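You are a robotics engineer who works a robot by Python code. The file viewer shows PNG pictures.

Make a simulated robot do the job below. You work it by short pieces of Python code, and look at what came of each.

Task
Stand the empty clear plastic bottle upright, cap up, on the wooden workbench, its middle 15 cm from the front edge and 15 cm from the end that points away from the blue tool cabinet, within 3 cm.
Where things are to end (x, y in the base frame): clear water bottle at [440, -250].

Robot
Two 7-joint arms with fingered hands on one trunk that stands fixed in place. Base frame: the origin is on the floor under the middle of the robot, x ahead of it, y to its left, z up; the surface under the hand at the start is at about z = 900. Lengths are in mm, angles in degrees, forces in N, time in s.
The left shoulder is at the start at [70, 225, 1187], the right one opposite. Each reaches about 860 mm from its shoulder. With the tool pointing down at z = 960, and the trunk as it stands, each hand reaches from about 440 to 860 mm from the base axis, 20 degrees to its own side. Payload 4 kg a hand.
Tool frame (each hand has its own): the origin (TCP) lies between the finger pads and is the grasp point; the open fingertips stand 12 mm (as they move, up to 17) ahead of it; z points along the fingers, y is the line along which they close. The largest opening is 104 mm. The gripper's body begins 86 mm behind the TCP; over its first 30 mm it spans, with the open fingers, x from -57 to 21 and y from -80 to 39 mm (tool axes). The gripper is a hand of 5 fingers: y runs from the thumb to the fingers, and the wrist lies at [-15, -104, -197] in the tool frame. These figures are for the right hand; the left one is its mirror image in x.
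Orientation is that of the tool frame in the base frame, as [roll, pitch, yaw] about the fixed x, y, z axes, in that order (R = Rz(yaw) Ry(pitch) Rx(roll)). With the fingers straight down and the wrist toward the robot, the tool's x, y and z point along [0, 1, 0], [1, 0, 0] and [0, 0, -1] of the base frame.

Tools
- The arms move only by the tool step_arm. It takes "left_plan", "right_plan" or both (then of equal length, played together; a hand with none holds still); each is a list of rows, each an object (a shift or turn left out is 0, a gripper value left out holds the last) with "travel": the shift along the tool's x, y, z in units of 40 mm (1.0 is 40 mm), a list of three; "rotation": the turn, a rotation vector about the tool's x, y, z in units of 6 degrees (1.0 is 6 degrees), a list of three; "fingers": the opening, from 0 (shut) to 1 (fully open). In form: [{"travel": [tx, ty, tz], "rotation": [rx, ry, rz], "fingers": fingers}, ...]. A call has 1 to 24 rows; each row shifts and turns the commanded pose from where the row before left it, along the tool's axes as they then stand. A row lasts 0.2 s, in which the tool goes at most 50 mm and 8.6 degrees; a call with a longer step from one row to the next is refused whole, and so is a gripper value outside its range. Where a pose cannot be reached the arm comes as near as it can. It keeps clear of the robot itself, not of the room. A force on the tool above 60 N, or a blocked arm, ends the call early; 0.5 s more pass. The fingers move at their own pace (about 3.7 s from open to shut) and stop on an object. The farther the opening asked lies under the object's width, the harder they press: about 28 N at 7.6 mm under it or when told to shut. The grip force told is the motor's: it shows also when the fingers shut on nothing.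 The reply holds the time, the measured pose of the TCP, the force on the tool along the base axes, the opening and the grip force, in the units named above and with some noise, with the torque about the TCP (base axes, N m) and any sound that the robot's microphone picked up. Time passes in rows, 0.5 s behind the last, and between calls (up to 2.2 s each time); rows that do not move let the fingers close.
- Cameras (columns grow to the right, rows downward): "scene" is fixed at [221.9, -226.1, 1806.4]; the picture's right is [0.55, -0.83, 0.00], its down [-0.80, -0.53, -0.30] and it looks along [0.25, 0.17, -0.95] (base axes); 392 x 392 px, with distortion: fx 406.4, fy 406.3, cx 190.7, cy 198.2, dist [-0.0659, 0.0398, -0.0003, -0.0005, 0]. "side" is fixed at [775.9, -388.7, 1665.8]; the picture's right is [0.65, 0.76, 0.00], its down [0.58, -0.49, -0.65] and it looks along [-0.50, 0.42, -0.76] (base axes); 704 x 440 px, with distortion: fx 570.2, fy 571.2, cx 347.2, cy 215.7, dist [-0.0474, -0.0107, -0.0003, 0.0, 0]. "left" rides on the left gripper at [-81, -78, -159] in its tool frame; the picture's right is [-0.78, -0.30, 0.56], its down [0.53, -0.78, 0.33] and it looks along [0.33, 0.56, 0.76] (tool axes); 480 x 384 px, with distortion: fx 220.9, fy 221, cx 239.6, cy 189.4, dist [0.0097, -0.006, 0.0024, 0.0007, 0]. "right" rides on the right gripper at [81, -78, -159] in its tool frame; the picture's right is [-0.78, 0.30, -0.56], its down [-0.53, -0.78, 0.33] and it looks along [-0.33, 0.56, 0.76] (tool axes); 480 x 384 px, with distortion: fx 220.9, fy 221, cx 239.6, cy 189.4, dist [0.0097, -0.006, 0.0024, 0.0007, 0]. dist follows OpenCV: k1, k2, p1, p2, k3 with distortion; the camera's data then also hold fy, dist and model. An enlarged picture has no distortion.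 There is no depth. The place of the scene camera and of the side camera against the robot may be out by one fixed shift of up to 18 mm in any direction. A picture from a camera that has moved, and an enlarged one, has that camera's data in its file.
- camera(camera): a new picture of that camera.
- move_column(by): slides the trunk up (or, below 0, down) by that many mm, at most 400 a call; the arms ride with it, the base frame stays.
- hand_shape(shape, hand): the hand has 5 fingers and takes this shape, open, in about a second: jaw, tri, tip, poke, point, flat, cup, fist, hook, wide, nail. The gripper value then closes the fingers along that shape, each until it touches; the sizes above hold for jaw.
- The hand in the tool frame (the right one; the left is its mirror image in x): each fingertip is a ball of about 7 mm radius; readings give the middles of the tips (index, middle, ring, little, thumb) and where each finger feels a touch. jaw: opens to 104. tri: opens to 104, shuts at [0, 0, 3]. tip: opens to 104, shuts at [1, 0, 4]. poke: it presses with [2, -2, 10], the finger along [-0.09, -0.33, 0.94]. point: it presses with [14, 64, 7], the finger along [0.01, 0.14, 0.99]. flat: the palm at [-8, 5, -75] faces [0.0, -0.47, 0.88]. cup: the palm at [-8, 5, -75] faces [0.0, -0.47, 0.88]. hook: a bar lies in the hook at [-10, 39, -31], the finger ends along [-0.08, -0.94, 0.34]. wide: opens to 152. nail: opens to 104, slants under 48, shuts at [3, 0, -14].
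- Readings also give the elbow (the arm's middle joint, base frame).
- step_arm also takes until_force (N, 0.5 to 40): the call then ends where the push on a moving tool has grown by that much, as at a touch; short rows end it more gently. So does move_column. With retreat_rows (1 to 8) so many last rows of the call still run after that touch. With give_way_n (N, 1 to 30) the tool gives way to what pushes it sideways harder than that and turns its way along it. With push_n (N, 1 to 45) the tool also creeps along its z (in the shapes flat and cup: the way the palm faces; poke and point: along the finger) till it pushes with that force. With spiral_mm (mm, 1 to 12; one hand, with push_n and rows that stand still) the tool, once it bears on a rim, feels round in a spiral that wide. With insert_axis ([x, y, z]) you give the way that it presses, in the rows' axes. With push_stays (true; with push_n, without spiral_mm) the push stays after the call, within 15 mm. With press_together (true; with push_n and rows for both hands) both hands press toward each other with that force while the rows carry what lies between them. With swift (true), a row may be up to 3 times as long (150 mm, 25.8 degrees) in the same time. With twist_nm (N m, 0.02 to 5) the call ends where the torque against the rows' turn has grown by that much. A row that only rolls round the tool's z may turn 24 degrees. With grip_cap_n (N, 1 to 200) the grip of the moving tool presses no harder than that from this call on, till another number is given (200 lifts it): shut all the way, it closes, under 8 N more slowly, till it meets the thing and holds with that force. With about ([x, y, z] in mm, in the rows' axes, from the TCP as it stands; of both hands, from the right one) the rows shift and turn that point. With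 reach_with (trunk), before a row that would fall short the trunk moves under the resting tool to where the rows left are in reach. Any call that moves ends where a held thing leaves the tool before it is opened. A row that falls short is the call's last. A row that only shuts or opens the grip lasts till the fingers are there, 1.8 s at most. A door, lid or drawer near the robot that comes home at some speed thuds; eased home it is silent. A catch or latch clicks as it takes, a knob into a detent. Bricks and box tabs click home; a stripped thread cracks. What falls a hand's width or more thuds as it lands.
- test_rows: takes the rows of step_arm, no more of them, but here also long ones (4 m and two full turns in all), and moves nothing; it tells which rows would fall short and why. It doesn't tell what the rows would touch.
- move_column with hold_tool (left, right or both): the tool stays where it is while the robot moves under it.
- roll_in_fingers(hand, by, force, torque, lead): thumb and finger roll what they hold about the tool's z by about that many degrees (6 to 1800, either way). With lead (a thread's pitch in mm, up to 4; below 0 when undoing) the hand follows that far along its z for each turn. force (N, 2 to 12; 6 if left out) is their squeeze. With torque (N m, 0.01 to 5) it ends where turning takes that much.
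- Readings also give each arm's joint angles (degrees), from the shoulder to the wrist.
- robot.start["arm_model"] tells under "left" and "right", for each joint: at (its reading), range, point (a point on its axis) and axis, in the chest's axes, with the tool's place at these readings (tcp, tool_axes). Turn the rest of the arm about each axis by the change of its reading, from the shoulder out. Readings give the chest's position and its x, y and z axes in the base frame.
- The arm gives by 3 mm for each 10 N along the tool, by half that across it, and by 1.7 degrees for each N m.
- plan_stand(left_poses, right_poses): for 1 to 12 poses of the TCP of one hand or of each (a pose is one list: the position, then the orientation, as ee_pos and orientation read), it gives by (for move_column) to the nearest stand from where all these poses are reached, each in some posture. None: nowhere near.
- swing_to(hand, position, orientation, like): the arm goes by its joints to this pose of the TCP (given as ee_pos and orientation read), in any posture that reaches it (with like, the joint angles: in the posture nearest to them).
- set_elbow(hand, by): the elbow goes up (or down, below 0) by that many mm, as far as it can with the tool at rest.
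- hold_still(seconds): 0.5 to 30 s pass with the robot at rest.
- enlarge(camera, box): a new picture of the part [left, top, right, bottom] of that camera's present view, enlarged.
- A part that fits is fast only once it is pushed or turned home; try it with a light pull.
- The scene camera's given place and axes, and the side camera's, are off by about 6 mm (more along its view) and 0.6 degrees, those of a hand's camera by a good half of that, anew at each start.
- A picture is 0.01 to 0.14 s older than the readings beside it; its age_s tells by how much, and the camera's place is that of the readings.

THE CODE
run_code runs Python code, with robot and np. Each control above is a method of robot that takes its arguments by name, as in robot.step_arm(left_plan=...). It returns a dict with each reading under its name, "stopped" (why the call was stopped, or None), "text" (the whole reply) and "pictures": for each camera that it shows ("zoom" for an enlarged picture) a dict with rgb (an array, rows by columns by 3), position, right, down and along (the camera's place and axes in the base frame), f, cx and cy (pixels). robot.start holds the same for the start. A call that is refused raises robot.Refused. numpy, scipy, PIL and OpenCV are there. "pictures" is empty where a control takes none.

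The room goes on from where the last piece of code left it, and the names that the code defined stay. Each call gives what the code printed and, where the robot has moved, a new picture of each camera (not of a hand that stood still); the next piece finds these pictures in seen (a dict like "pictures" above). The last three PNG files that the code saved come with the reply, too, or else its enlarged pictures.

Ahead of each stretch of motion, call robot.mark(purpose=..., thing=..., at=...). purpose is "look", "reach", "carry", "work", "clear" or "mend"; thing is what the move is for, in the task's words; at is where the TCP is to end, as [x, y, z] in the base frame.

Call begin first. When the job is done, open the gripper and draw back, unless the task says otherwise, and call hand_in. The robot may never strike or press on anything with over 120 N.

Request:
begin()

```text
The code runs in /workdir/runs/start0.
time: 0.0
left_ee_pos: [526.5, 88.9, 1169.5]
left_orientation: [180.0, -0.1, 90.0]
left_force: [0.4, -0.1, -0.1]
left_torque: [-0.03, -0.01, -0.03]
left_finger_gap: 103.7
left_grasp_force: 0.1
left_shape: jaw
left_fingertips: [[-5.6, 57.7, 2.6], [10.6, 59.3, 4.0], [28.2, 60.5, 0.0], [43.1, 57.5, -18.7], [-0.8, -58.7, 1.3]]
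left_joint angles: [94.2, 29.3, -61.4, 107.0, 65.1, -107.5, 66.8]
left_elbow: [363.1, 369.4, 1217.1]
right_ee_pos: [497.3, -312.2, 1163.8]
right_orientation: [-180.0, 0.0, 90.2]
right_force: [-0.1, -1.1, 0.5]
right_torque: [0.01, 0.01, 0.02]
right_finger_gap: 103.6
right_grasp_force: 0.0
right_shape: jaw
right_fingertips: [[5.8, 57.8, 2.8], [-11.1, 58.9, 4.5], [-27.8, 59.2, 0.3], [-43.0, 57.6, -19.2], [0.3, -59.4, 2.0]]
right_joint angles: [70.1, 56.5, -28.3, 114.2, 67.6, -109.0, 37.9]
right_elbow: [255.7, -493.9, 1136.7]
trunk travel left (down, up): [-682.0, 258.0]
chest position: [-0.0, -0.5, 1186.8]
chest axes: [[1.0, 0.0004, -0.0002], [-0.0004, 1.0, 0.0001], [0.0002, -0.0001, 1.0]]
at 0 s; pictures: scene, right, left, side
```

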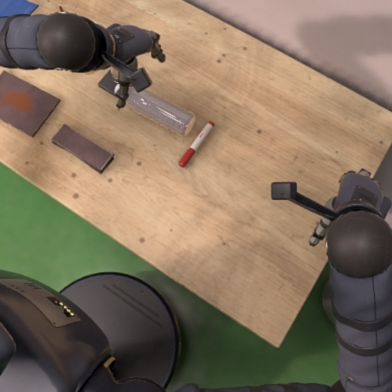

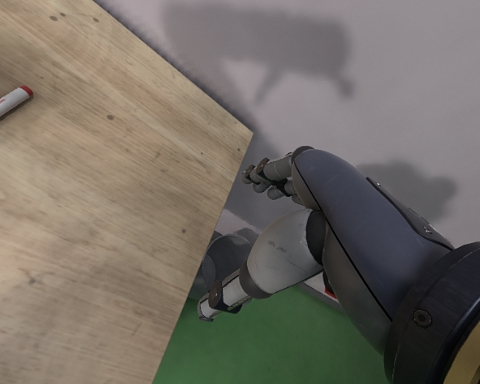

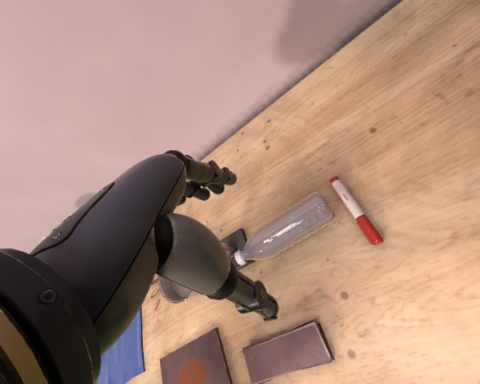

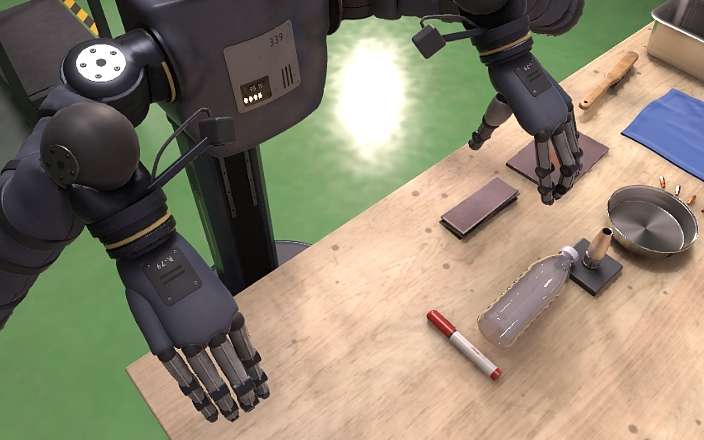

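```python
from PIL import Image
import json
print(robot.start.keys())
for k,p in robot.start['pictures'].items():
    print(k,{a:(np.round(b,4).tolist() if not isinstance(b,str) else b) for a,b in p.items() if a!='rgb'})
print(robot.start['arm_model'])
zs=robot.enlarge(camera='side',box=[440,205,640,385])['pictures']['zoom']
zc=robot.enlarge(camera='scene',box=[90,55,230,175])['pictures']['zoom']
zl=robot.enlarge(camera='left',box=[205,165,365,293])['pictures']['zoom']
for n,z in (('zs',zs),('zc',zc),('zl',zl)):
    print(z['rgb'].shape,{a:(np.round(b,4).tolist() if not isinstance(b,str) else b) for a,b in z.items() if a!='rgb'})
    Image.fromarray(z['rgb']).save(n+'.png')
```

```text
dict_keys(['stopped', 'text', 'time', 'left_ee_pos', 'left_orientation', 'left_force', 'left_torque', 'left_finger_gap', 'left_grasp_force', 'left_shape', 'left_fingertips', 'left_joint angles', 'left_elbow', 'right_ee_pos', 'right_orientation', 'right_force', 'right_torque', 'right_finger_gap', 'right_grasp_force', 'right_shape', 'right_fingertips', 'right_joint angles', 'right_elbow', 'trunk travel left (down, up)', 'chest position', 'chest axes', 'pictures', 'arm_model'])
scene {'position': [221.9, -226.1, 1806.4], 'right': [0.5513, -0.8343, 0.0], 'down': [-0.7958, -0.5259, -0.3003], 'along': [0.2505, 0.1656, -0.9539], 'f': 406.4, 'cx': 190.7, 'cy': 198.2, 'fy': 406.3, 'dist': [-0.0659, 0.0398, -0.0003, -0.0005, 0.0], 'model': 'radial', 'age_s': 0.038}
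right {'position': [418.6, -232.3, 1322.7], 'right': [0.2972, -0.7749, 0.5579], 'down': [-0.7757, -0.5367, -0.3322], 'along': [0.5568, -0.3339, -0.7605], 'f': 220.9, 'cx': 239.6, 'cy': 189.4, 'fy': 221.0, 'dist': [0.0097, -0.006, 0.0024, 0.0007, 0.0], 'model': 'radial', 'age_s': 0.033}
left {'position': [447.8, 9.5, 1328.2], 'right': [-0.2954, -0.7766, -0.5564], 'down': [-0.7781, 0.5336, -0.3315], 'along': [0.5543, 0.3351, -0.7619], 'f': 220.9, 'cx': 239.6, 'cy': 189.4, 'fy': 221.0, 'dist': [0.0097, -0.006, 0.0024, 0.0007, 0.0], 'model': 'radial', 'age_s': 0.022}
side {'position': [775.9, -388.7, 1665.8], 'right': [0.6481, 0.7616, 0.0], 'down': [0.5755, -0.4897, -0.6549], 'along': [-0.4988, 0.4244, -0.7557], 'f': 570.2, 'cx': 347.2, 'cy': 215.7, 'fy': 571.2, 'dist': [-0.0474, -0.0107, -0.0003, 0.0, 0.0], 'model': 'radial', 'age_s': 0.033}
{'left': {'at': [94.18, 29.27, -61.44, 107.05, 65.05, -107.52, 66.76], 'range': [[-66.0, 170.0], [-23.0, 147.0], [-147.0, 147.0], [2.0, 144.0], [-164.0, 164.0], [-115.0, 115.0], [-172.0, 172.0]], 'point': [[69.8, 155.1, 0.1], [69.8, 225.1, 0.1], [155.9, 273.5, 6.4], [364.7, 371.1, 31.3], [395.7, 289.1, 81.8], [421.2, 104.5, 180.3], [454.3, 104.5, 136.4]], 'axis': [[0.0, -1.0, 0.0001], [-0.0732, 0.0001, 0.9973], [-0.87, -0.489, -0.0638], [0.2974, -0.4171, -0.8588], [-0.121, 0.8758, -0.4673], [-0.7332, -0.3962, -0.5527], [-0.6017, -0.0007, 0.7987]], 'slides': [False, False, False, False, False, False, False], 'tcp': [525.6, 89.6, -16.9], 'tool_axes': [[-0.0018, 1.0, -0.0005], [1.0, 0.0018, -0.0002], [-0.0002, -0.0005, -1.0]]}, 'right': {'at': [70.09, 56.51, -28.34, 114.22, 67.63, -108.96, 37.87], 'range': [[-66.0, 170.0], [-23.0, 147.0], [-147.0, 147.0], [2.0, 144.0], [-164.0, 164.0], [-115.0, 115.0], [-172.0, 172.0]], 'point': [[69.8, -154.9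, 0.1], [69.8, -224.9, 0.1], [121.1, -307.5, -18.5], [254.4, -494.9, -48.0], [309.1, -450.3, 24.6], [393.4, -327.8, 174.0], [426.5, -327.8, 130.1]], 'axis': [[0.0, -1.0, 0.0001], [-0.3404, -0.0001, -0.9403], [0.5188, -0.834, -0.1878], [-0.5286, -0.4856, 0.6963], [0.3999, 0.581, 0.7089], [0.4913, -0.7888, 0.3694], [0.6018, 0.0008, -0.7986]], 'slides': [False, False, False, False, False, False, False], 'tcp': [497.8, -312.7, -23.2], 'tool_axes': [[-0.0012, 1.0, 0.0001], [1.0, 0.0012, 0.0], [0.0, 0.0001, -1.0]]}}
(442, 704, 3) {'position': [775.9, -388.7, 1665.8], 'right': [0.6481, 0.7616, 0.0], 'down': [0.5755, -0.4897, -0.6549], 'along': [-0.4988, 0.4244, -0.7557], 'f': 1375.3, 'cx': -120.1, 'cy': 25.9, 'age_s': 0.033}
(392, 392, 3) {'position': [221.9, -226.1, 1806.4], 'right': [0.5513, -0.8343, 0.0], 'down': [-0.7958, -0.5259, -0.3003], 'along': [0.2505, 0.1656, -0.9539], 'f': 1127.2, 'cx': 282.0, 'cy': 428.9, 'age_s': 0.038}
(384, 480, 3) {'position': [447.8, 9.5, 1328.2], 'right': [-0.2954, -0.7766, -0.5564], 'down': [-0.7781, 0.5336, -0.3315], 'along': [0.5543, 0.3351, -0.7619], 'f': 664.2, 'cx': 104.1, 'cy': 73.9, 'age_s': 0.022}
at 0 s; pictures: zs.png, zc.png, zl.png
```

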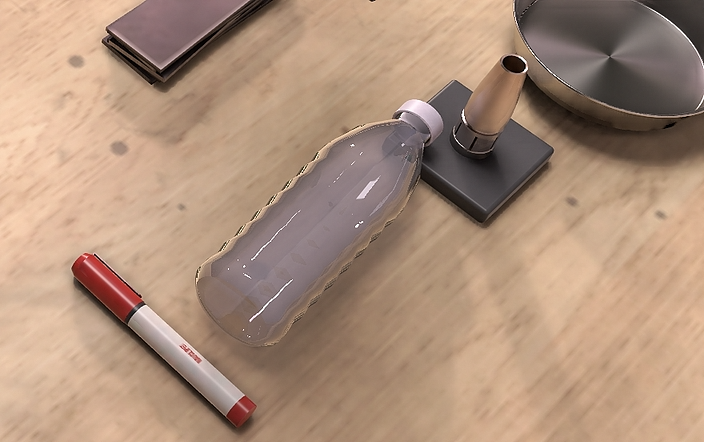

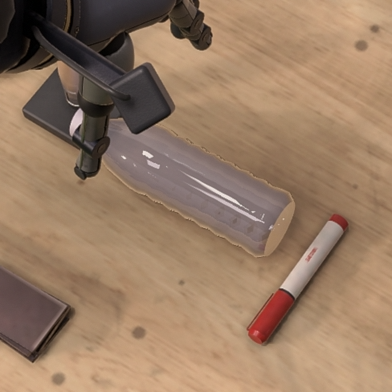

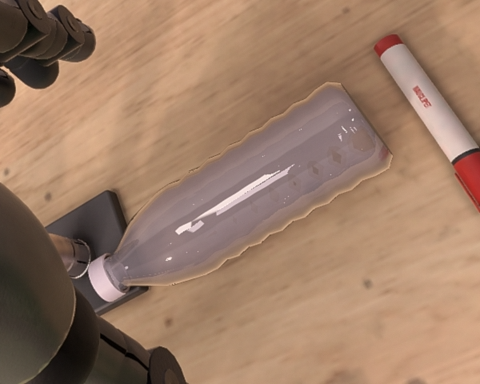

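```python
import cv2
from scipy.spatial.transform import Rotation as Rot
P0=robot.start['pictures']
def ray(p,u,v):
    K=np.array([[p['f'],0,p['cx']],[0,p.get('fy',p['f']),p['cy']],[0,0,1.]])
    d=np.array(p.get('dist',[0]*5),float)
    x,y=cv2.undistortPoints(np.array([[[u,v]]],float),K,d)[0,0]
    r=x*np.array(p['right'])+y*np.array(p['down'])+np.array(p['along'])
    return np.array(p['position'],float),r/np.linalg.norm(r)
def onz(p,u,v,z):
    o,r=ray(p,u,v); return o+r*(z-o[2])/r[2]
def tri(*obs):
    A=np.zeros((3,3));b=np.zeros(3);rs=[ray(*o) for o in obs]
    for o,r in rs:
        M=np.eye(3)-np.outer(r,r);A+=M;b+=M@o
    X=np.linalg.solve(A,b)
    return X.round(1),[round(float(np.linalg.norm(np.cross(X-o,r))),1) for o,r in rs]
def proj(p,X):
    X=np.atleast_2d(np.array(X,float))-np.array(p['position'])
    C=X@np.array([p['right'],p['down'],p['along']]).T
    K=np.array([[p['f'],0,p['cx']],[0,p.get('fy',p['f']),p['cy']],[0,0,1.]])
    d=np.array(p.get('dist',[0]*5),float)
    return cv2.projectPoints(C,np.zeros(3),np.zeros(3),K,d)[0][:,0]
print('marker red tail',tri((zs,243,413),(zc,339,220),(zl,387,43)))
print('marker ring',tri((zs,135,311),(zc,287,293),(zl,465,156)))
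print('cap',tri((zs,420,119),(zl,104,277)))
print('knot',tri((zs,119,148),(zc,139,332)))
print('knot2',tri((P0['side'],396,242),(P0['scene'],128,196),))if 0 else None
for z in (895,900,905):
    print(z,'corner front',onz(P0['scene'],279,348,z),onz(P0['side'],126,367,z))
    print('corner back',onz(P0['right'],253,133,z))
    print('front edge',onz(P0['scene'],0,163,z),onz(P0['side'],400,188,z))
for n,z in (('zs',zs),('zc',zc),('zl',zl)):
    im=Image.fromarray(z['rgb']);im.resize((im.width*2,im.height*2),Image.LANCZOS).save(n+'.png')
```

```text
marker red tail (array([644. ,  -1.9, 914.9]), [2.4, 5.0, 2.9])
marker ring (array([559.1,  -1.9, 917.6]), [2.5, 5.9, 3.7])
cap (array([590. , 233.7, 942.5]), [1.4, 1.4])
knot (array([464.1,  83.5, 910.4]), [3.9, 3.9])
895 corner front [ 285.9272451  -409.08082427  895.        ] [ 280.18359087 -393.4209319   895.        ]
corner back [ 933.74792033 -394.750273    895.        ]
front edge [279.20488543 371.42936322 895.        ] [279.00644696 163.60132857 895.        ]
900 corner front [ 285.57598745 -408.0769795   900.        ] [ 283.39918771 -393.39030831  900.        ]
corner back [ 927.7256159  -392.85115828  900.        ]
front edge [278.89050708 368.15127806 900.        ] [282.22967966 160.01867854 900.        ]
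905 corner front [ 285.22472979 -407.07313474  905.        ] [ 286.61478455 -393.35968473  905.        ]
corner back [ 921.70331148 -390.95204356  905.        ]
front edge [278.57612873 364.8731929  905.        ] [285.45291236 156.43602851 905.        ]
at 0 s; pictures: zs.png, zc.png, zl.png
```

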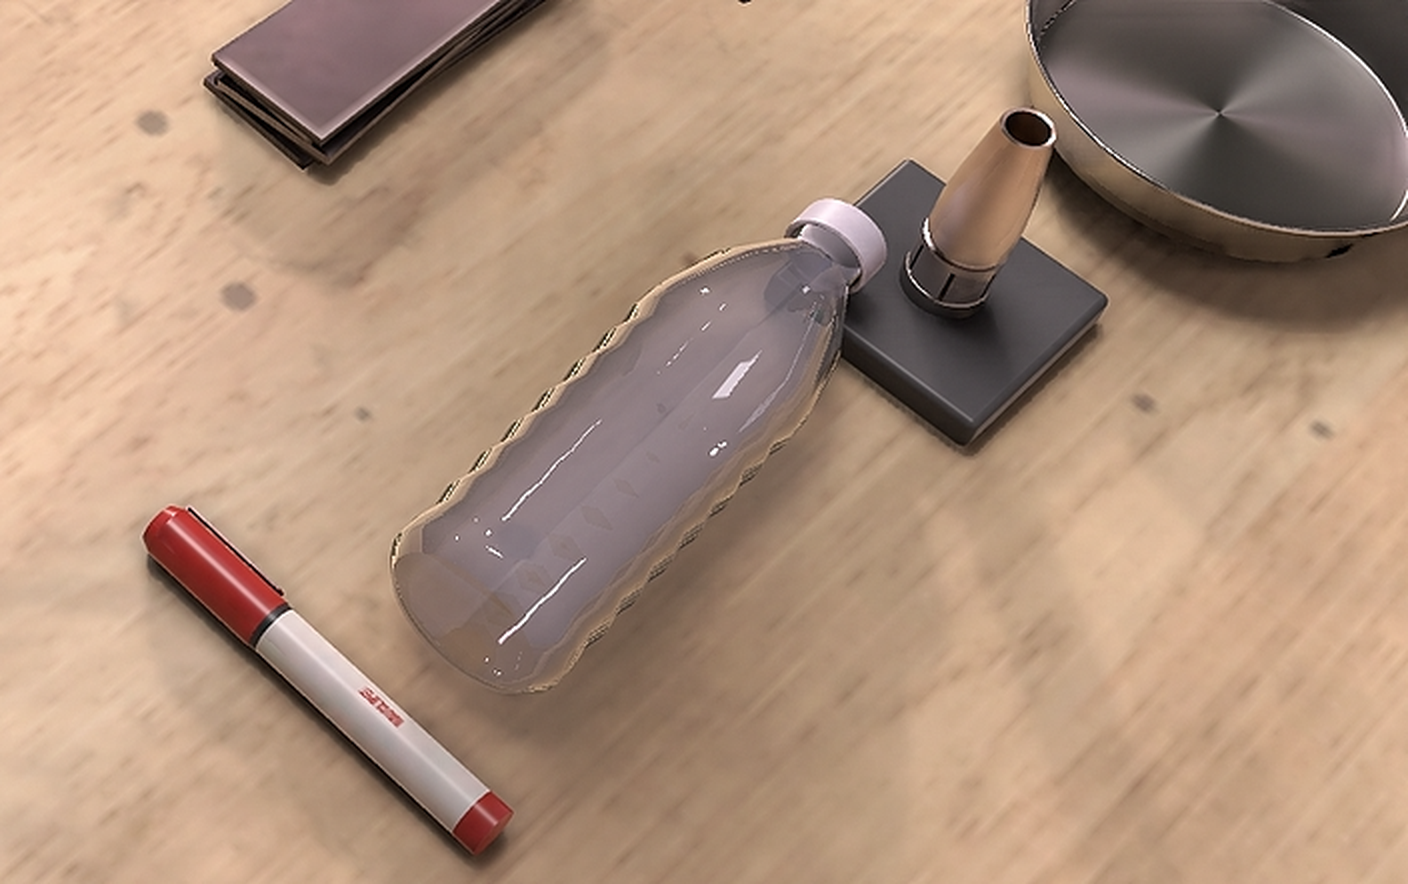

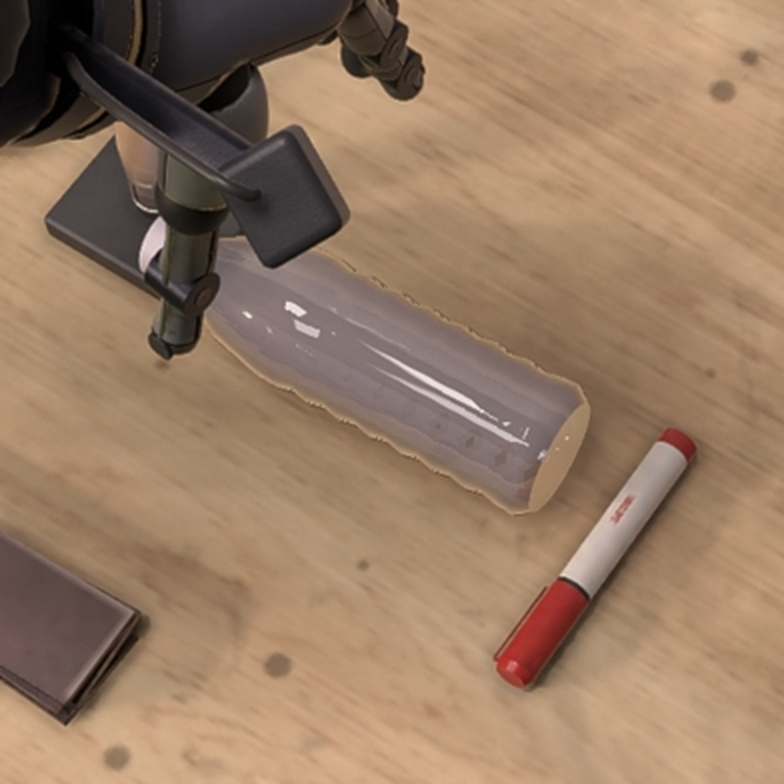

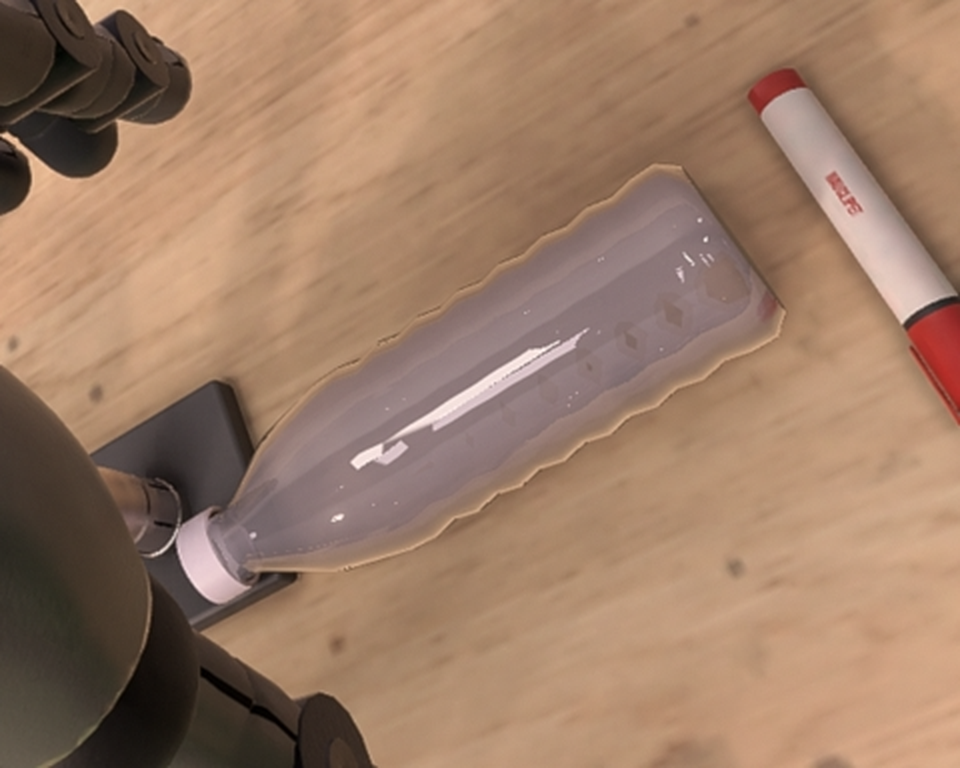

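```python
def topdown(p,z=900,x0=250,x1=950,y0=-450,y1=400,s=1.0):
    xs=np.arange(x1,x0,-s);ys=np.arange(y1,y0,-s)
    X,Y=np.meshgrid(xs,ys,indexing='ij')
    pts=np.stack([X.ravel(),Y.ravel(),np.full(X.size,z)],1)
    uv=proj(p,pts).reshape(X.shape+(2,)).astype(np.float32)
    return cv2.remap(p['rgb'],uv[...,0],uv[...,1],cv2.INTER_CUBIC)
T=[topdown(P0[k]) for k in ('scene','side','left','right')]
Image.fromarray(np.vstack([np.hstack(T[:2]),np.hstack(T[2:])])).save('td.png')
```

```text
at 0 s; pictures: td.png
```

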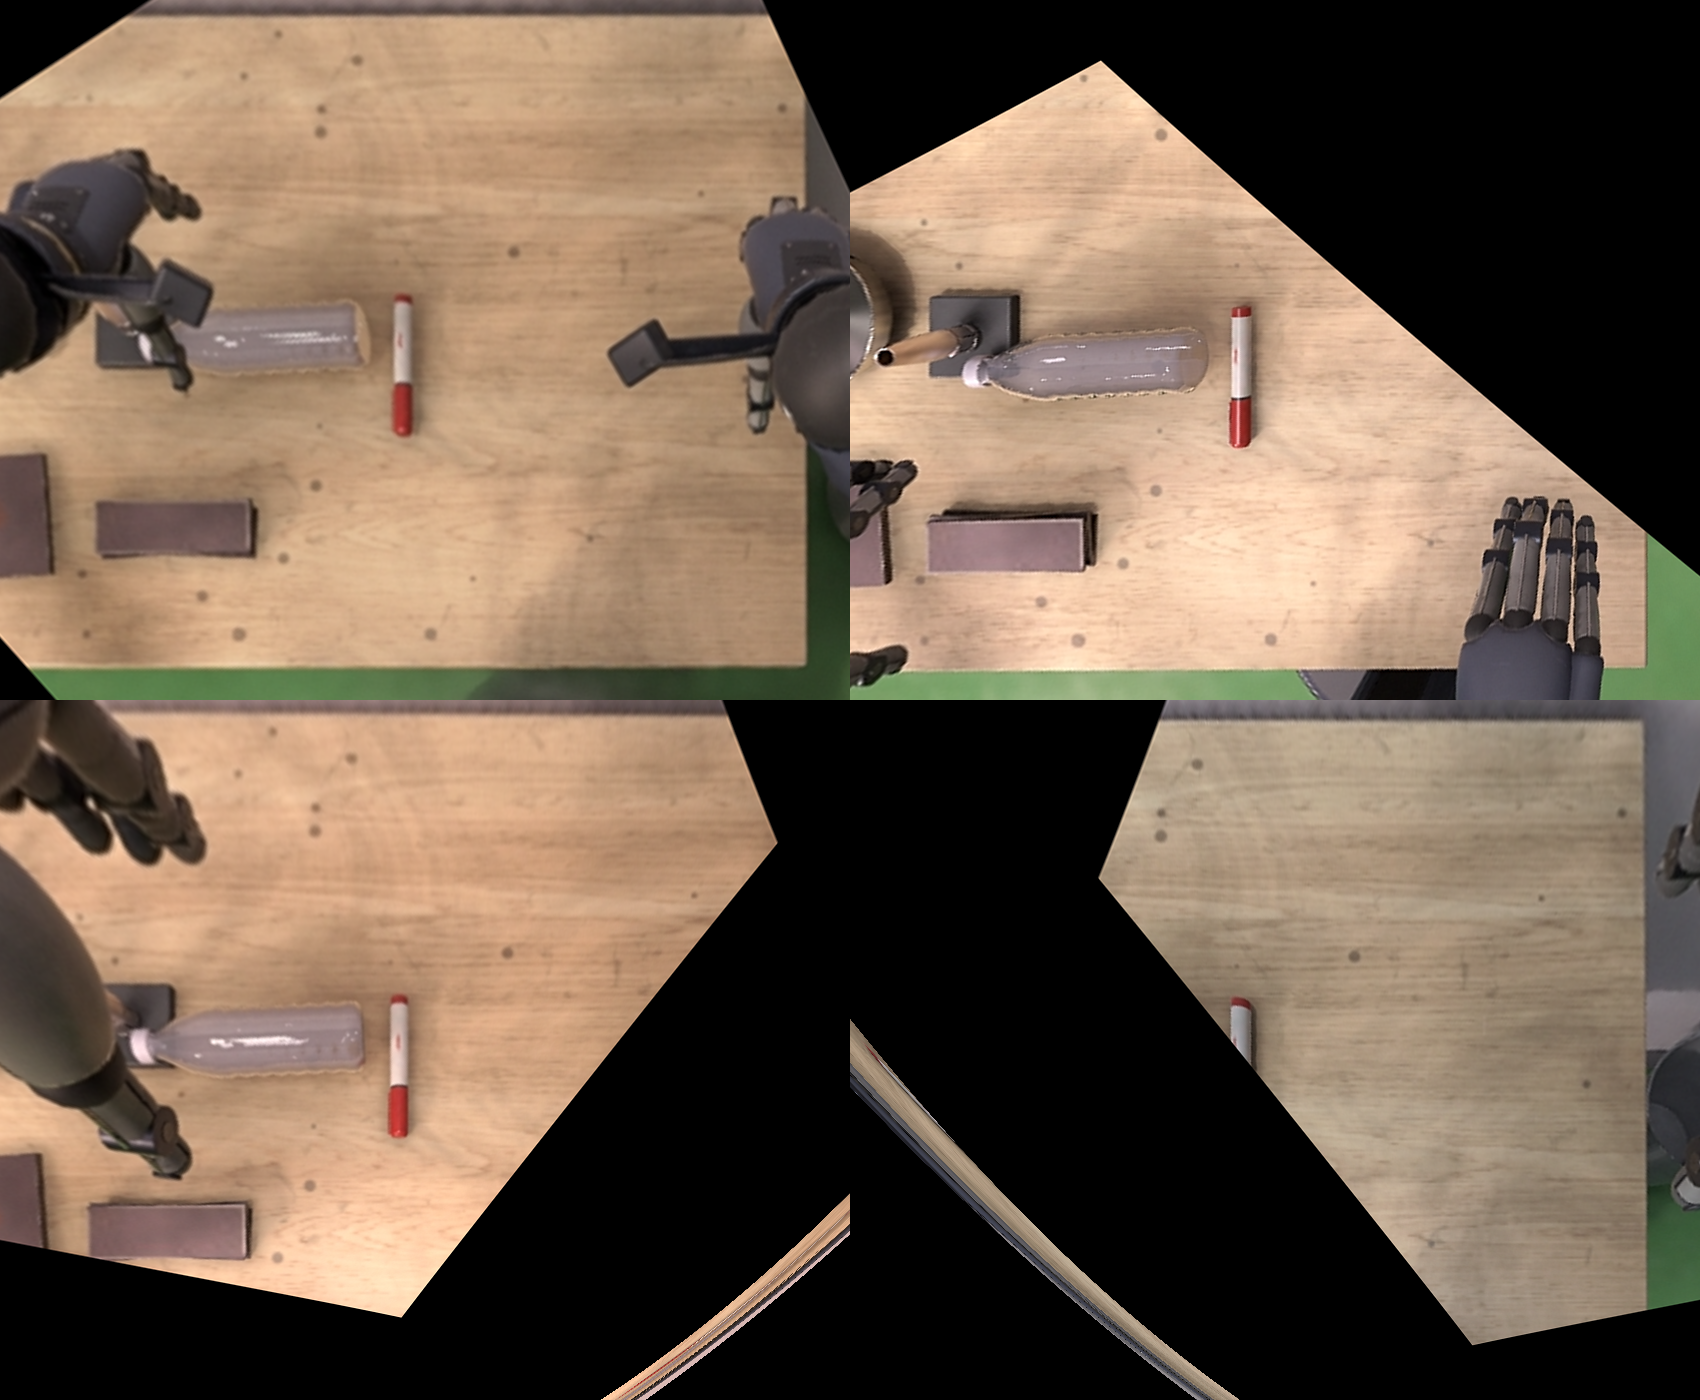

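```python
from scipy.optimize import least_squares
off={'scene':(0,0),'side':(850,0),'left':(0,700),'right':(850,700)}
kn=[{'scene':(321,132),'side':(1161,134),'left':(315,831),'right':(1161,836)},
{'scene':(357,60),'left':(351,758),'right':(1197,764)},
{'scene':(244,76),'side':(1084,78),'left':(238,774)},
{'scene':(514,252),'left':(507,953),'right':(1354,957)},
{'scene':(701,193),'left':(694,895),'right':(1541,898)},
{'scene':(782,107),'right':(1621,813)},
{'scene':(316,485),'side':(1155,491),'left':(310,1185)},
{'scene':(284,558),'side':(1123,564),'left':(277,1257)},
{'scene':(239,634),'side':(1078,640)},
{'scene':(431,634),'side':(1270,639)},
{'scene':(590,538),'side':(1430,542),'right':(1431,1244)},
{'scene':(82,573),'side':(920,580)},
{'side':(924,222),'left':(79,917)},
{'scene':(320,426),'side':(1160,430),'left':(314,1126)}]
names=['scene','side','left','right']
obs=[]
for i,k in enumerate(kn):
    for c,(u,v) in k.items():
        X=[950-(v-off[c][1]),400-(u-off[c][0]),900]
        obs.append((i,c,proj(P0[c],X)[0],X))
def corr(p,d):
    q=dict(p);R=Rot.from_rotvec(np.radians(d[3:6])).as_matrix()
    q['position']=np.array(p['position'])+d[:3]
    for a in('right','down','along'): q[a]=R@np.array(p[a])
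    return q
X0=np.array([np.mean([o[3][:2] for o in obs if o[0]==i],0) for i in range(len(kn))])
def unpack(v):
    D={c:v[6*j:6*j+6].copy() for j,c in enumerate(names)}
    for c in('scene','side'):D[c][:3]+=v[24:27]
    return D,v[27],v[28:].reshape(-1,2)
def res(v):
    D,z,X=unpack(v);C={c:corr(P0[c],D[c]) for c in names}
    r=[(proj(C[c],[*X[i],z])[0]-uv)/0.4 for i,c,uv,_ in obs]
    pr=v[:24]/np.array([4,4,4,.4,.4,.4]*2+[2.2,2.2,2.2,.25,.25,.25]*2)
    return np.concatenate(r+[pr,v[24:27]/8,[(z-900)/10]])
s=least_squares(res,np.concatenate([np.zeros(27),[900],X0.ravel()]))
D,zt,X=unpack(s.x);print(zt,s.cost,{c:d.round(2) for c,d in D.items()})
print('sd z',np.sqrt(np.linalg.inv(s.jac.T@s.jac)[27,27]))
Zs,Zc,Zl=corr(zs,D['side']),corr(zc,D['scene']),corr(zl,D['left'])
print('marker ring',tri((Zs,135,311),(Zc,287,293),(Zl,465,156)))
print('cap',tri((Zs,419,122),(Zl,106,277)))
print('corner',onz(corr(P0['scene'],D['scene']),279,348,zt),onz(corr(P0['side'],D['side']),126,367,zt))
print('nozzle top',onz(Zs,514,64,980),'base',onz(Zs,473,142,912))
# silhouette points (2x pictures)
sil=[(Zs,[(642,298),(556,384),(478,456),(412,520),(790,432),(700,526),(612,622),(575,668)]),
(Zc,[(350,262),(440,312),(520,352),(578,384),(270,384),(350,425),(440,472),(510,513)]),
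(Zl,[(345,365),(440,310),(545,237),(655,165),(410,549),(520,486),(620,428),(778,336)])]
def rs(v):
    a=np.array([v[0],50,v[1]]);b=np.array([v[2],200,v[3]]);d=(b-a)/np.linalg.norm(b-a);out=[]
    for p,pts in sil:
        for u,w in pts:
            o,r=ray(p,u/2-.25,w/2-.25);n=np.cross(r,d);n/=np.linalg.norm(n);out.append(abs((a-o)@n)-v[4])
    return out
f=least_squares(rs,[598,932,595,932,32]);print(f.x,np.round(f.fun,1))
print('base',onz(Zl,367,119,f.x[1]),onz(Zc,280,227,f.x[1]),'captop',onz(Zl,98,281,f.x[3]))
```

```text
900.1056995124728 8.102820559168718 {'scene': array([-5.94,  4.73, -3.79,  0.19, -0.25, -0.01]), 'side': array([-6.09,  0.23, -0.21, -0.16, -0.42, -0.14]), 'left': array([-1.46,  0.41,  1.27, -0.04,  0.17,  0.18]), 'right': array([ 1.86, -0.58, -1.14, -0.1 , -0.12, -0.12])}
sd z 3.8761194583784273
marker ring (array([558.2,   1.2, 912.1]), [0.5, 1.2, 1.1])
cap (array([589.8, 238.7, 930.6]), [0.1, 0.1])
corner [ 283.19951264 -399.56613675  900.10569951] [ 285.29942984 -394.11395249  900.10569951]
nozzle top [614.0479207  282.07905601 980.        ] base [618.82280377 268.33275997 912.        ]
[598.95573393 928.82271607 590.74752359 931.06264783  30.64389172] [-0.3 -0.6  0.4  0.5 -0.2 -0.5 -0.   1.2  1.6  0.7  1.5  0.9  0.2 -0.7
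 -1.2  0.  -0.6 -2.4 -1.1 -1.  -0.1  0.4  0.6  0.8]
base [598.2783526   35.61648541 928.82271607] [601.47345529  35.76987349 928.82271607] captop [589.84621382 245.36259161 931.06264783]
at 0 s; pictures: none, as the robot has not moved
```

```python
from scipy.spatial.transform import Slerp
def E(o): return Rot.from_euler('xyz',o,degrees=True)
def pose(r,h): return np.array(r[h+'_ee_pos'],float),E(r[h+'_orientation'])
def rows(p,R,poses,fing=None):
    out=[]
    for i,(q,S) in enumerate(poses):
        row={'travel':(R.inv().apply(q-p)/40).tolist(),'rotation':(np.degrees((R.inv()*S).as_rotvec())/6).tolist()}
        if fing is not None: row['fingers']=float(fing[i])
        out.append(row);p,R=q,S
    return out
def ease(n,a=0.25):
    t=(np.arange(n)+.5)/n;v=np.minimum(1,np.minimum(t,1-t)/a);return np.cumsum(v)/v.sum()
def bez(C,s):
    from scipy.special import comb
    C=np.array(C,float);n=len(C)-1;t=np.linspace(0,1,400)[:,None]
    B=sum(comb(n,k)*t**k*(1-t)**(n-k)*C[k] for k in range(n+1))
    L=np.r_[0,np.cumsum(np.linalg.norm(np.diff(B,axis=0),axis=1))];L/=L[-1]
    return np.stack([np.interp(s,L,B[:,j]) for j in range(3)],1)
def path(C,R0,R1,s,sr=None):
    sl=Slerp([0,1],Rot.concatenate([R0,R1]));sr=s if sr is None else sr
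    return [(q,sl(float(np.clip(u,0,1)))) for q,u in zip(bez(C,s),sr)]
def mx(rw): return max(np.linalg.norm(r['travel'])*40 for r in rw),max(np.linalg.norm(r['rotation'])*6 for r in rw)
def up(a):
    a=np.radians(a);return Rot.from_matrix(np.array([[0,0,1],[np.sin(a),-np.cos(a),0],[np.cos(a),np.sin(a),0]]).T)
pr,Rr=pose(robot.start,'right');pl,Rl=pose(robot.start,'left')
G=np.array([594,143,930.]);RG=E([180,0,93])
pre=G+[0,0,75]
PR=path([pr,[560,0,1140],pre+[0,0,80],pre],Rr,RG,ease(16))
PL=path([pl,[500,390,1170]],Rl,E([180,0,100]),np.r_[ease(11),np.ones(5)])
rr,rl=rows(pr,Rr,PR),rows(pl,Rl,PL);print(mx(rr),mx(rl))
print(robot.test_rows(left_plan=rl,right_plan=rr)['text'])
for a in (90,75,60):
    W=[PR[7],PR[-1],(G,RG),(G+[0,0,100],RG)]+path([G+[0,0,100],[440,-250,1060]],RG,up(a),np.linspace(.2,1,5))+[(np.array([440,-250,1005.]),up(a))]
    W.append((W[-1][0]+up(a).apply([20,0,-100]),up(a)))
    t=robot.test_rows(right_plan=rows(pr,Rr,W),left_plan=rows(pl,Rl,[PL[-1]]*len(W)))
    print(a,t)
```

```text
(np.float64(43.23378717076382), np.float64(0.23333333333333905)) (np.float64(36.537443446115475), np.float64(1.2088514933459225))
every row is in reach
left fingertips at the last pose, as now bent (base frame): [[557.0, 395.0, 1167.0], [555.0, 412.0, 1166.0], [553.0, 429.0, 1170.0], [547.0, 443.0, 1189.0], [441.0, 380.0, 1168.0]]
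right fingertips at the last pose, as now bent (base frame): [[654.0, 151.0, 1002.0], [655.0, 134.0, 1001.0], [656.0, 117.0, 1005.0], [655.0, 102.0, 1024.0], [537.0, 139.0, 1003.0]]
90 {'stopped': None, 'text': 'every row is in reach\nleft fingertips at the last pose, as now bent (base frame): [[557.0, 395.0, 1167.0], [555.0, 412.0, 1166.0], [553.0, 429.0, 1170.0], [547.0, 443.0, 1189.0], [441.0, 380.0, 1168.0]]\nright fingertips at the last pose, as now bent (base frame): [[499.0, -348.0, 1031.0], [500.0, -347.0, 1014.0], [500.0, -351.0, 997.0], [498.0, -370.0, 982.0], [382.0, -348.0, 1025.0]]', 'every row is in reach': '', 'left fingertips at the last pose, as now bent (base frame)': [[557.0, 395.0, 1167.0], [555.0, 412.0, 1166.0], [553.0, 429.0, 1170.0], [547.0, 443.0, 1189.0], [441.0, 380.0, 1168.0]], 'right fingertips at the last pose, as now bent (base frame)': [[499.0, -348.0, 1031.0], [500.0, -347.0, 1014.0], [500.0, -351.0, 997.0], [498.0, -370.0, 982.0], [382.0, -348.0, 1025.0]], 'pictures': {}}
75 {'stopped': None, 'text': 'every row is in reach\nleft fingertips at the last pose, as now bent (base frame): [[557.0, 395.0, 1167.0], [555.0, 412.0, 1166.0], [553.0, 429.0, 1170.0], [547.0, 443.0, 1189.0], [441.0, 380.0, 1168.0]]\nright fingertips at the last pose, as now bent (base frame): [[471.0, -359.0, 1031.0], [473.0, -358.0, 1014.0], [472.0, -362.0, 997.0], [465.0, -380.0, 982.0], [358.0, -330.0, 1025.0]]', 'every row is in reach': '', 'left fingertips at the last pose, as now bent (base frame)': [[557.0, 395.0, 1167.0], [555.0, 412.0, 1166.0], [553.0, 429.0, 1170.0], [547.0, 443.0, 1189.0], [441.0, 380.0, 1168.0]], 'right fingertips at the last pose, as now bent (base frame)': [[471.0, -359.0, 1031.0], [473.0, -358.0, 1014.0], [472.0, -362.0, 997.0], [465.0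, -380.0, 982.0], [358.0, -330.0, 1025.0]], 'pictures': {}}
60 {'stopped': None, 'text': 'every row is in reach\nleft fingertips at the last pose, as now bent (base frame): [[557.0, 395.0, 1167.0], [555.0, 412.0, 1166.0], [553.0, 429.0, 1170.0], [547.0, 443.0, 1189.0], [441.0, 380.0, 1168.0]]\nright fingertips at the last pose, as now bent (base frame): [[442.0, -363.0, 1031.0], [444.0, -363.0, 1014.0], [442.0, -367.0, 997.0], [430.0, -382.0, 982.0], [341.0, -306.0, 1025.0]]', 'every row is in reach': '', 'left fingertips at the last pose, as now bent (base frame)': [[557.0, 395.0, 1167.0], [555.0, 412.0, 1166.0], [553.0, 429.0, 1170.0], [547.0, 443.0, 1189.0], [441.0, 380.0, 1168.0]], 'right fingertips at the last pose, as now bent (base frame)': [[442.0, -363.0, 1031.0], [444.0, -363.0, 1014.0], [442.0, -367.0, 997.0], [430.0, -382.0, 982.0], [341.0, -306.0, 1025.0]], 'pictures': {}}
at 0 s; pictures: scene, side
```

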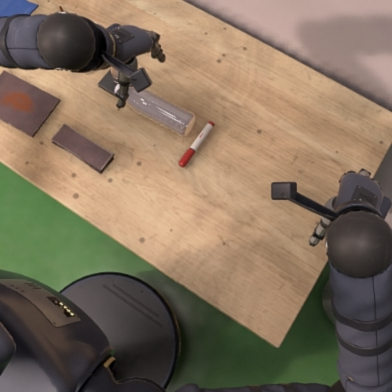

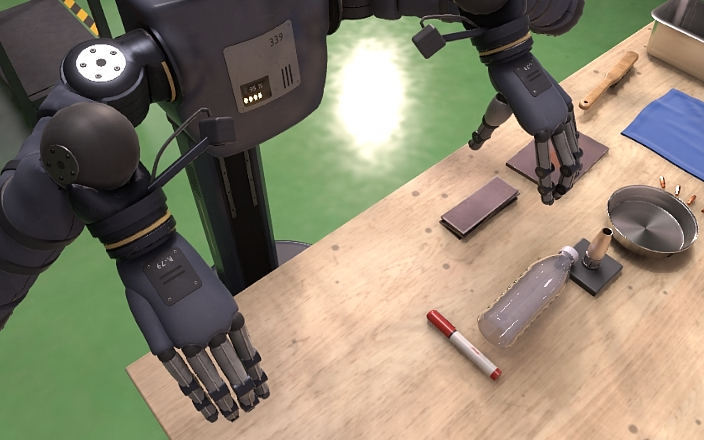

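```python
robot.mark(purpose='reach',thing='clear plastic bottle',at=G.tolist())
r=robot.step_arm(left_plan=rl,right_plan=rr);print(r['text'])
```

```text
time: 3.5
left_ee_pos: [498.9, 391.4, 1170.5]
left_orientation: [179.8, 0.2, 100.0]
left_force: [0.8, -0.1, 0.0]
left_torque: [0.02, -0.02, 0.0]
left_finger_gap: 103.7
left_grasp_force: 0.0
left_shape: jaw
left_fingertips: [[-5.6, 57.7, 2.6], [10.6, 59.3, 4.0], [28.2, 60.5, 0.0], [43.1, 57.5, -18.7], [-0.8, -58.7, 1.3]]
left_joint angles: [94.2, 74.5, -60.9, 109.3, 76.4, -93.6, 40.5]
left_elbow: [172.7, 538.8, 1208.0]
right_ee_pos: [596.9, 142.4, 1005.1]
right_orientation: [180.0, 0.1, 93.0]
right_force: [-0.9, 0.2, -0.4]
right_torque: [0.01, -0.02, 0.02]
right_finger_gap: 103.6
right_grasp_force: 0.0
right_shape: jaw
right_fingertips: [[5.8, 57.8, 2.8], [-11.1, 58.9, 4.5], [-27.8, 59.2, 0.3], [-43.0, 57.6, -19.2], [0.3, -59.4, 2.0]]
right_joint angles: [89.5, -5.6, -86.4, 70.1, 52.9, -82.4, 74.0]
right_elbow: [395.9, -174.4, 1187.0]
left joints allow a turn about the tool's z of: [110.0, -120.0]
right joints allow a turn about the tool's z of: [40.0, -100.0]
trunk travel left (down, up): [-682.0, 258.0]
chest position: [-0.0, -0.1, 1186.9]
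chest axes: [[1.0, 0.0, -0.0002], [0.0, 1.0, -0.0003], [0.0002, 0.0003, 1.0]]
at 4 s; pictures: scene, right, left, side
```

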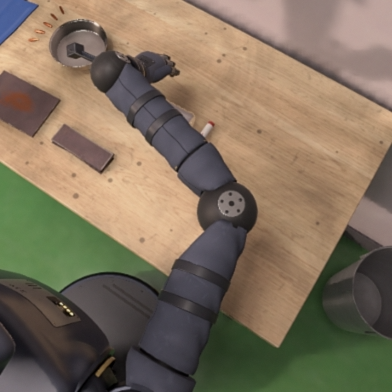

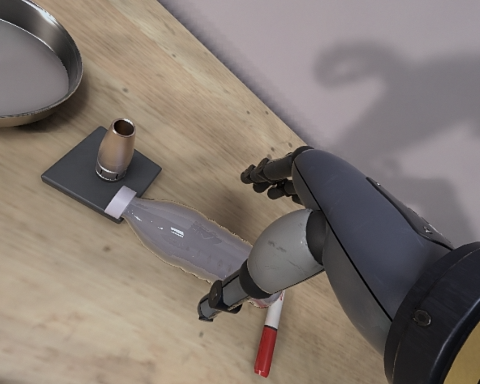

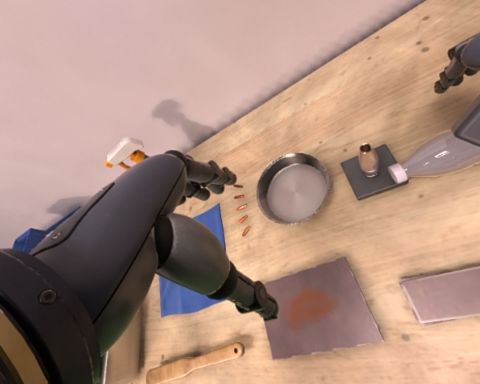

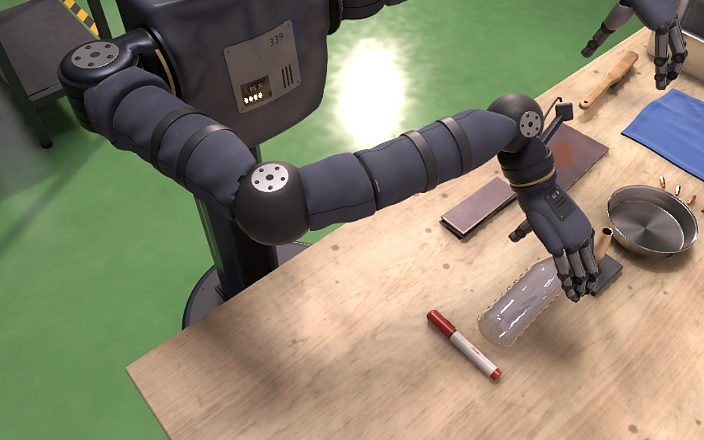

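```python
S1=dict(seen)
zr=robot.enlarge(camera='right',box=[80,150,300,326])['pictures']['zoom']
Zr=corr(zr,D['right'])
def circ(c,d,rad):
    d=d/np.linalg.norm(d);a=np.cross(d,[1,0.1,0]);a/=np.linalg.norm(a);b=np.cross(d,a);t=np.linspace(0,2*np.pi,60)[:,None]
    return c+rad*(np.cos(t)*a+np.sin(t)*b)
def overlay(p,base,d,name,k=2):
    im=cv2.resize(p['rgb'],None,fx=k,fy=k,interpolation=cv2.INTER_CUBIC)
    for h,rad in((0,28),(8,31),(50,31),(107,31),(140,31),(198,15.5),(210,15.5)):
        uv=(proj(p,circ(base+d*h,d,rad))+.5)*k-.5
        cv2.polylines(im,[np.round(uv).astype(np.int32)],False,(0,255,0),1)
    Image.fromarray(im).save(name)
B0=np.array([599.8,35.7,929.5]);d0=np.array([-8.2,150,1.]);d0/=np.linalg.norm(d0)
overlay(Zr,B0,d0,'o.png')
print(tri((corr(S1['right'],D['right']),120,202),(corr(S1['left'],D['left']),398,173),(Zs,419,122),(Zl,106,277)))
```

```text
(array([589.2, 234.6, 935. ]), [1.8, 1.1, 1.8, 1.8])
at 4 s; pictures: o.png
```

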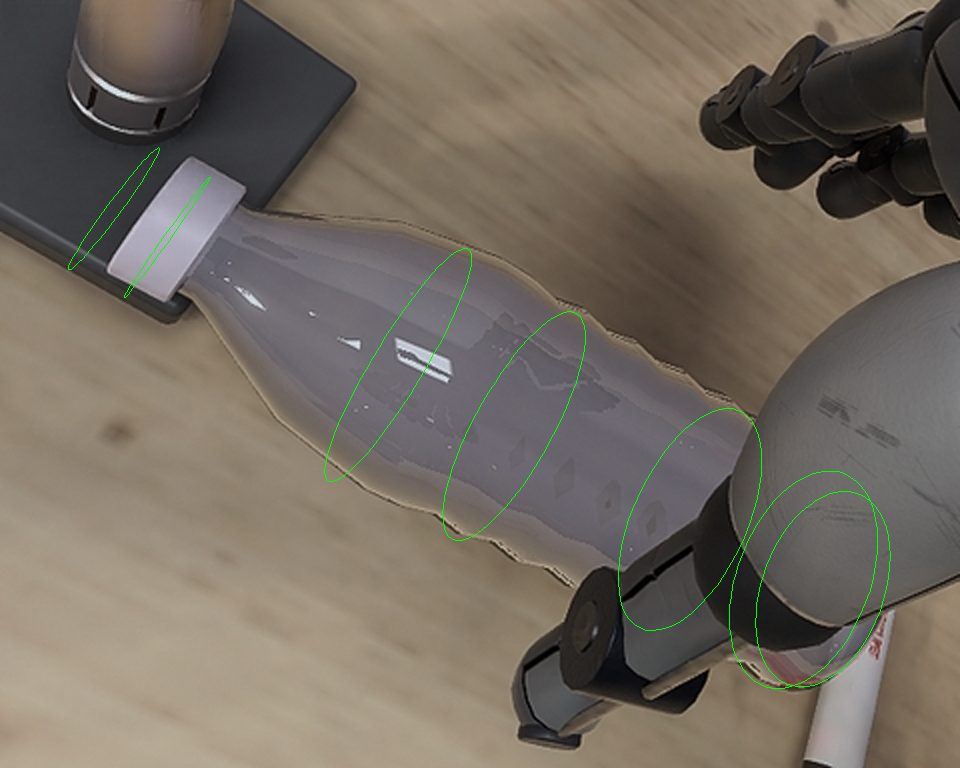

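```python
def show(r):
    print('\n'.join(l for l in r['text'].split('\n') if not l.startswith('left')))
G=np.array([594,139,930.])
p,R=pose(r,'right')
rw=rows(p,R,path([p,G],R,RG,ease(5,.35)),fing=[1,1,.95,.9,.84])+[{'fingers':0.0},{}]
robot.mark(purpose='reach',thing='clear plastic bottle',at=G.tolist())
r=robot.step_arm(right_plan=rw,grip_cap_n=8);show(r)
```

```text
time: 7.2
right_ee_pos: [592.8, 140.8, 928.8]
right_orientation: [180.0, 0.1, 93.0]
right_force: [-0.1, 0.4, 0.4]
right_mean force: [-0.04, 0.14, 0.09]
right_torque: [0.02, -0.02, -0.02]
right_finger_gap: 54.2
right_grasp_force: 7.8
right_shape: jaw
right_fingertips: [[6.2, 33.4, 4.0], [-12.2, 32.9, 4.4], [-27.8, 33.4, 0.0], [-42.9, 43.8, -11.7], [0.3, -36.3, 2.3]]
right_touch: [[5.9, 28.3, 3.1], [-11.7, 26.9, 2.5], [-26.5, 27.7, -1.2], -, [1.0, -32.0, 1.7]]
right_joint angles: [83.0, -5.1, -91.5, 70.5, 47.6, -77.3, 78.0]
right_elbow: [395.8, -175.1, 1145.1]
right joints allow a turn about the tool's z of: [40.0, -100.0]
trunk travel left (down, up): [-682.0, 258.0]
chest position: [-0.0, -0.1, 1186.4]
chest axes: [[1.0, 0.0, -0.0002], [0.0, 1.0, -0.0003], [0.0002, 0.0003, 1.0]]
at 7 s; pictures: scene, right, side
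```

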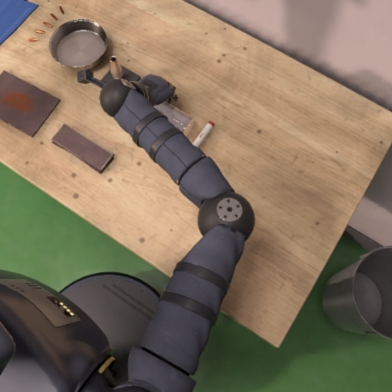

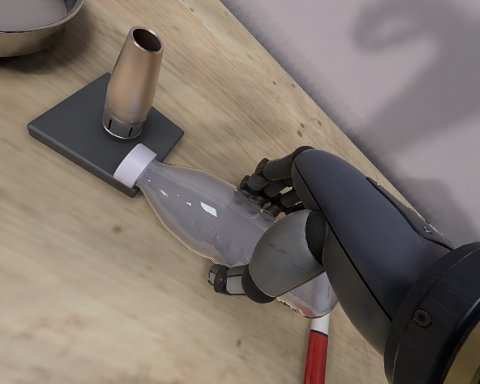

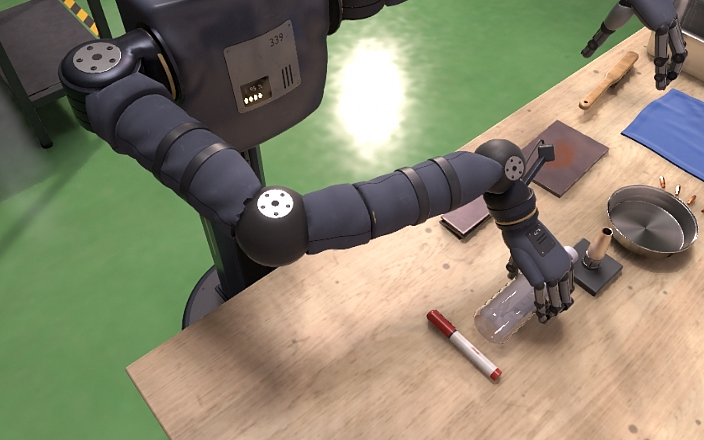

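```python
S2=dict(seen);r2=r
zr2=robot.enlarge(camera='right',box=[100,130,350,330])['pictures']['zoom']
zs2=robot.enlarge(camera='side',box=[440,225,640,365])['pictures']['zoom']
p,R=pose(r,'right')
bt=np.array([-104,-2,-2.]);dt=np.array([1,0,0.])
overlay(corr(zr2,D['right']),p+R.apply(bt),R.apply(dt),'o.png')
overlay(corr(zs2,D['side']),p+R.apply(bt),R.apply(dt),'o2.png')
T1=np.array([440,-250,1032.]);RU=up(80)
s=ease(19,.25);sr=np.r_[0,0,0,ease(15,.2),1]
PC=path([p,p+[0,0,150],[500,-100,1110],T1+[0,0,55],T1],R,RU,s,sr)
rw=rows(p,R,PC);print(mx(rw))
for q,S in PC: print(q.round(),circ(q+S.apply(bt),S.apply(dt),31)[:,2].min().round(),(q+S.apply([100,0,0])).round())
print(robot.test_rows(right_plan=rw)['text'])
```

```text
(np.float64(35.754991969676006), np.float64(7.569415946307689))
[593. 141. 933.] 904.0 [588. 241. 932.]
[592. 140. 944.] 915.0 [587. 240. 944.]
[591. 136. 962.] 933.0 [586. 236. 962.]
[587. 125. 986.] 955.0 [582. 225. 988.]
[ 579.  105. 1012.] 974.0 [ 575.  205. 1020.]
[ 569.   78. 1033.] 984.0 [ 566.  176. 1052.]
[ 557.   49. 1049.] 989.0 [ 555.  143. 1081.]
[ 545.   17. 1062.] 990.0 [ 544.  107. 1106.]
[ 532.  -15. 1071.] 989.0 [ 532.   69. 1126.]
[ 520.  -48. 1077.] 987.0 [ 520.   28. 1143.]
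[ 507.  -81. 1081.] 984.0 [ 508.  -15. 1156.]
[ 494. -114. 1083.] 980.0 [ 495.  -58. 1166.]
[ 481. -147. 1082.] 975.0 [ 482. -103. 1171.]
[ 468. -180. 1078.] 970.0 [ 469. -148. 1172.]
[ 456. -211. 1070.] 962.0 [ 457. -191. 1168.]
[ 447. -233. 1059.] 953.0 [ 447. -224. 1158.]
[ 442. -246. 1046.] 942.0 [ 442. -244. 1146.]
[ 440. -250. 1036.] 932.0 [ 440. -250. 1136.]
[ 440. -250. 1032.] 928.0 [ 440. -250. 1132.]
every row is in reach
right fingertips at the last pose, as now bent (base frame): [[472.0, -254.0, 1038.0], [472.0, -254.0, 1021.0], [472.0, -258.0, 1004.0], [479.0, -271.0, 989.0], [403.0, -243.0, 1033.0]]
at 7 s; pictures: scene, side, o.png, o2.png
```

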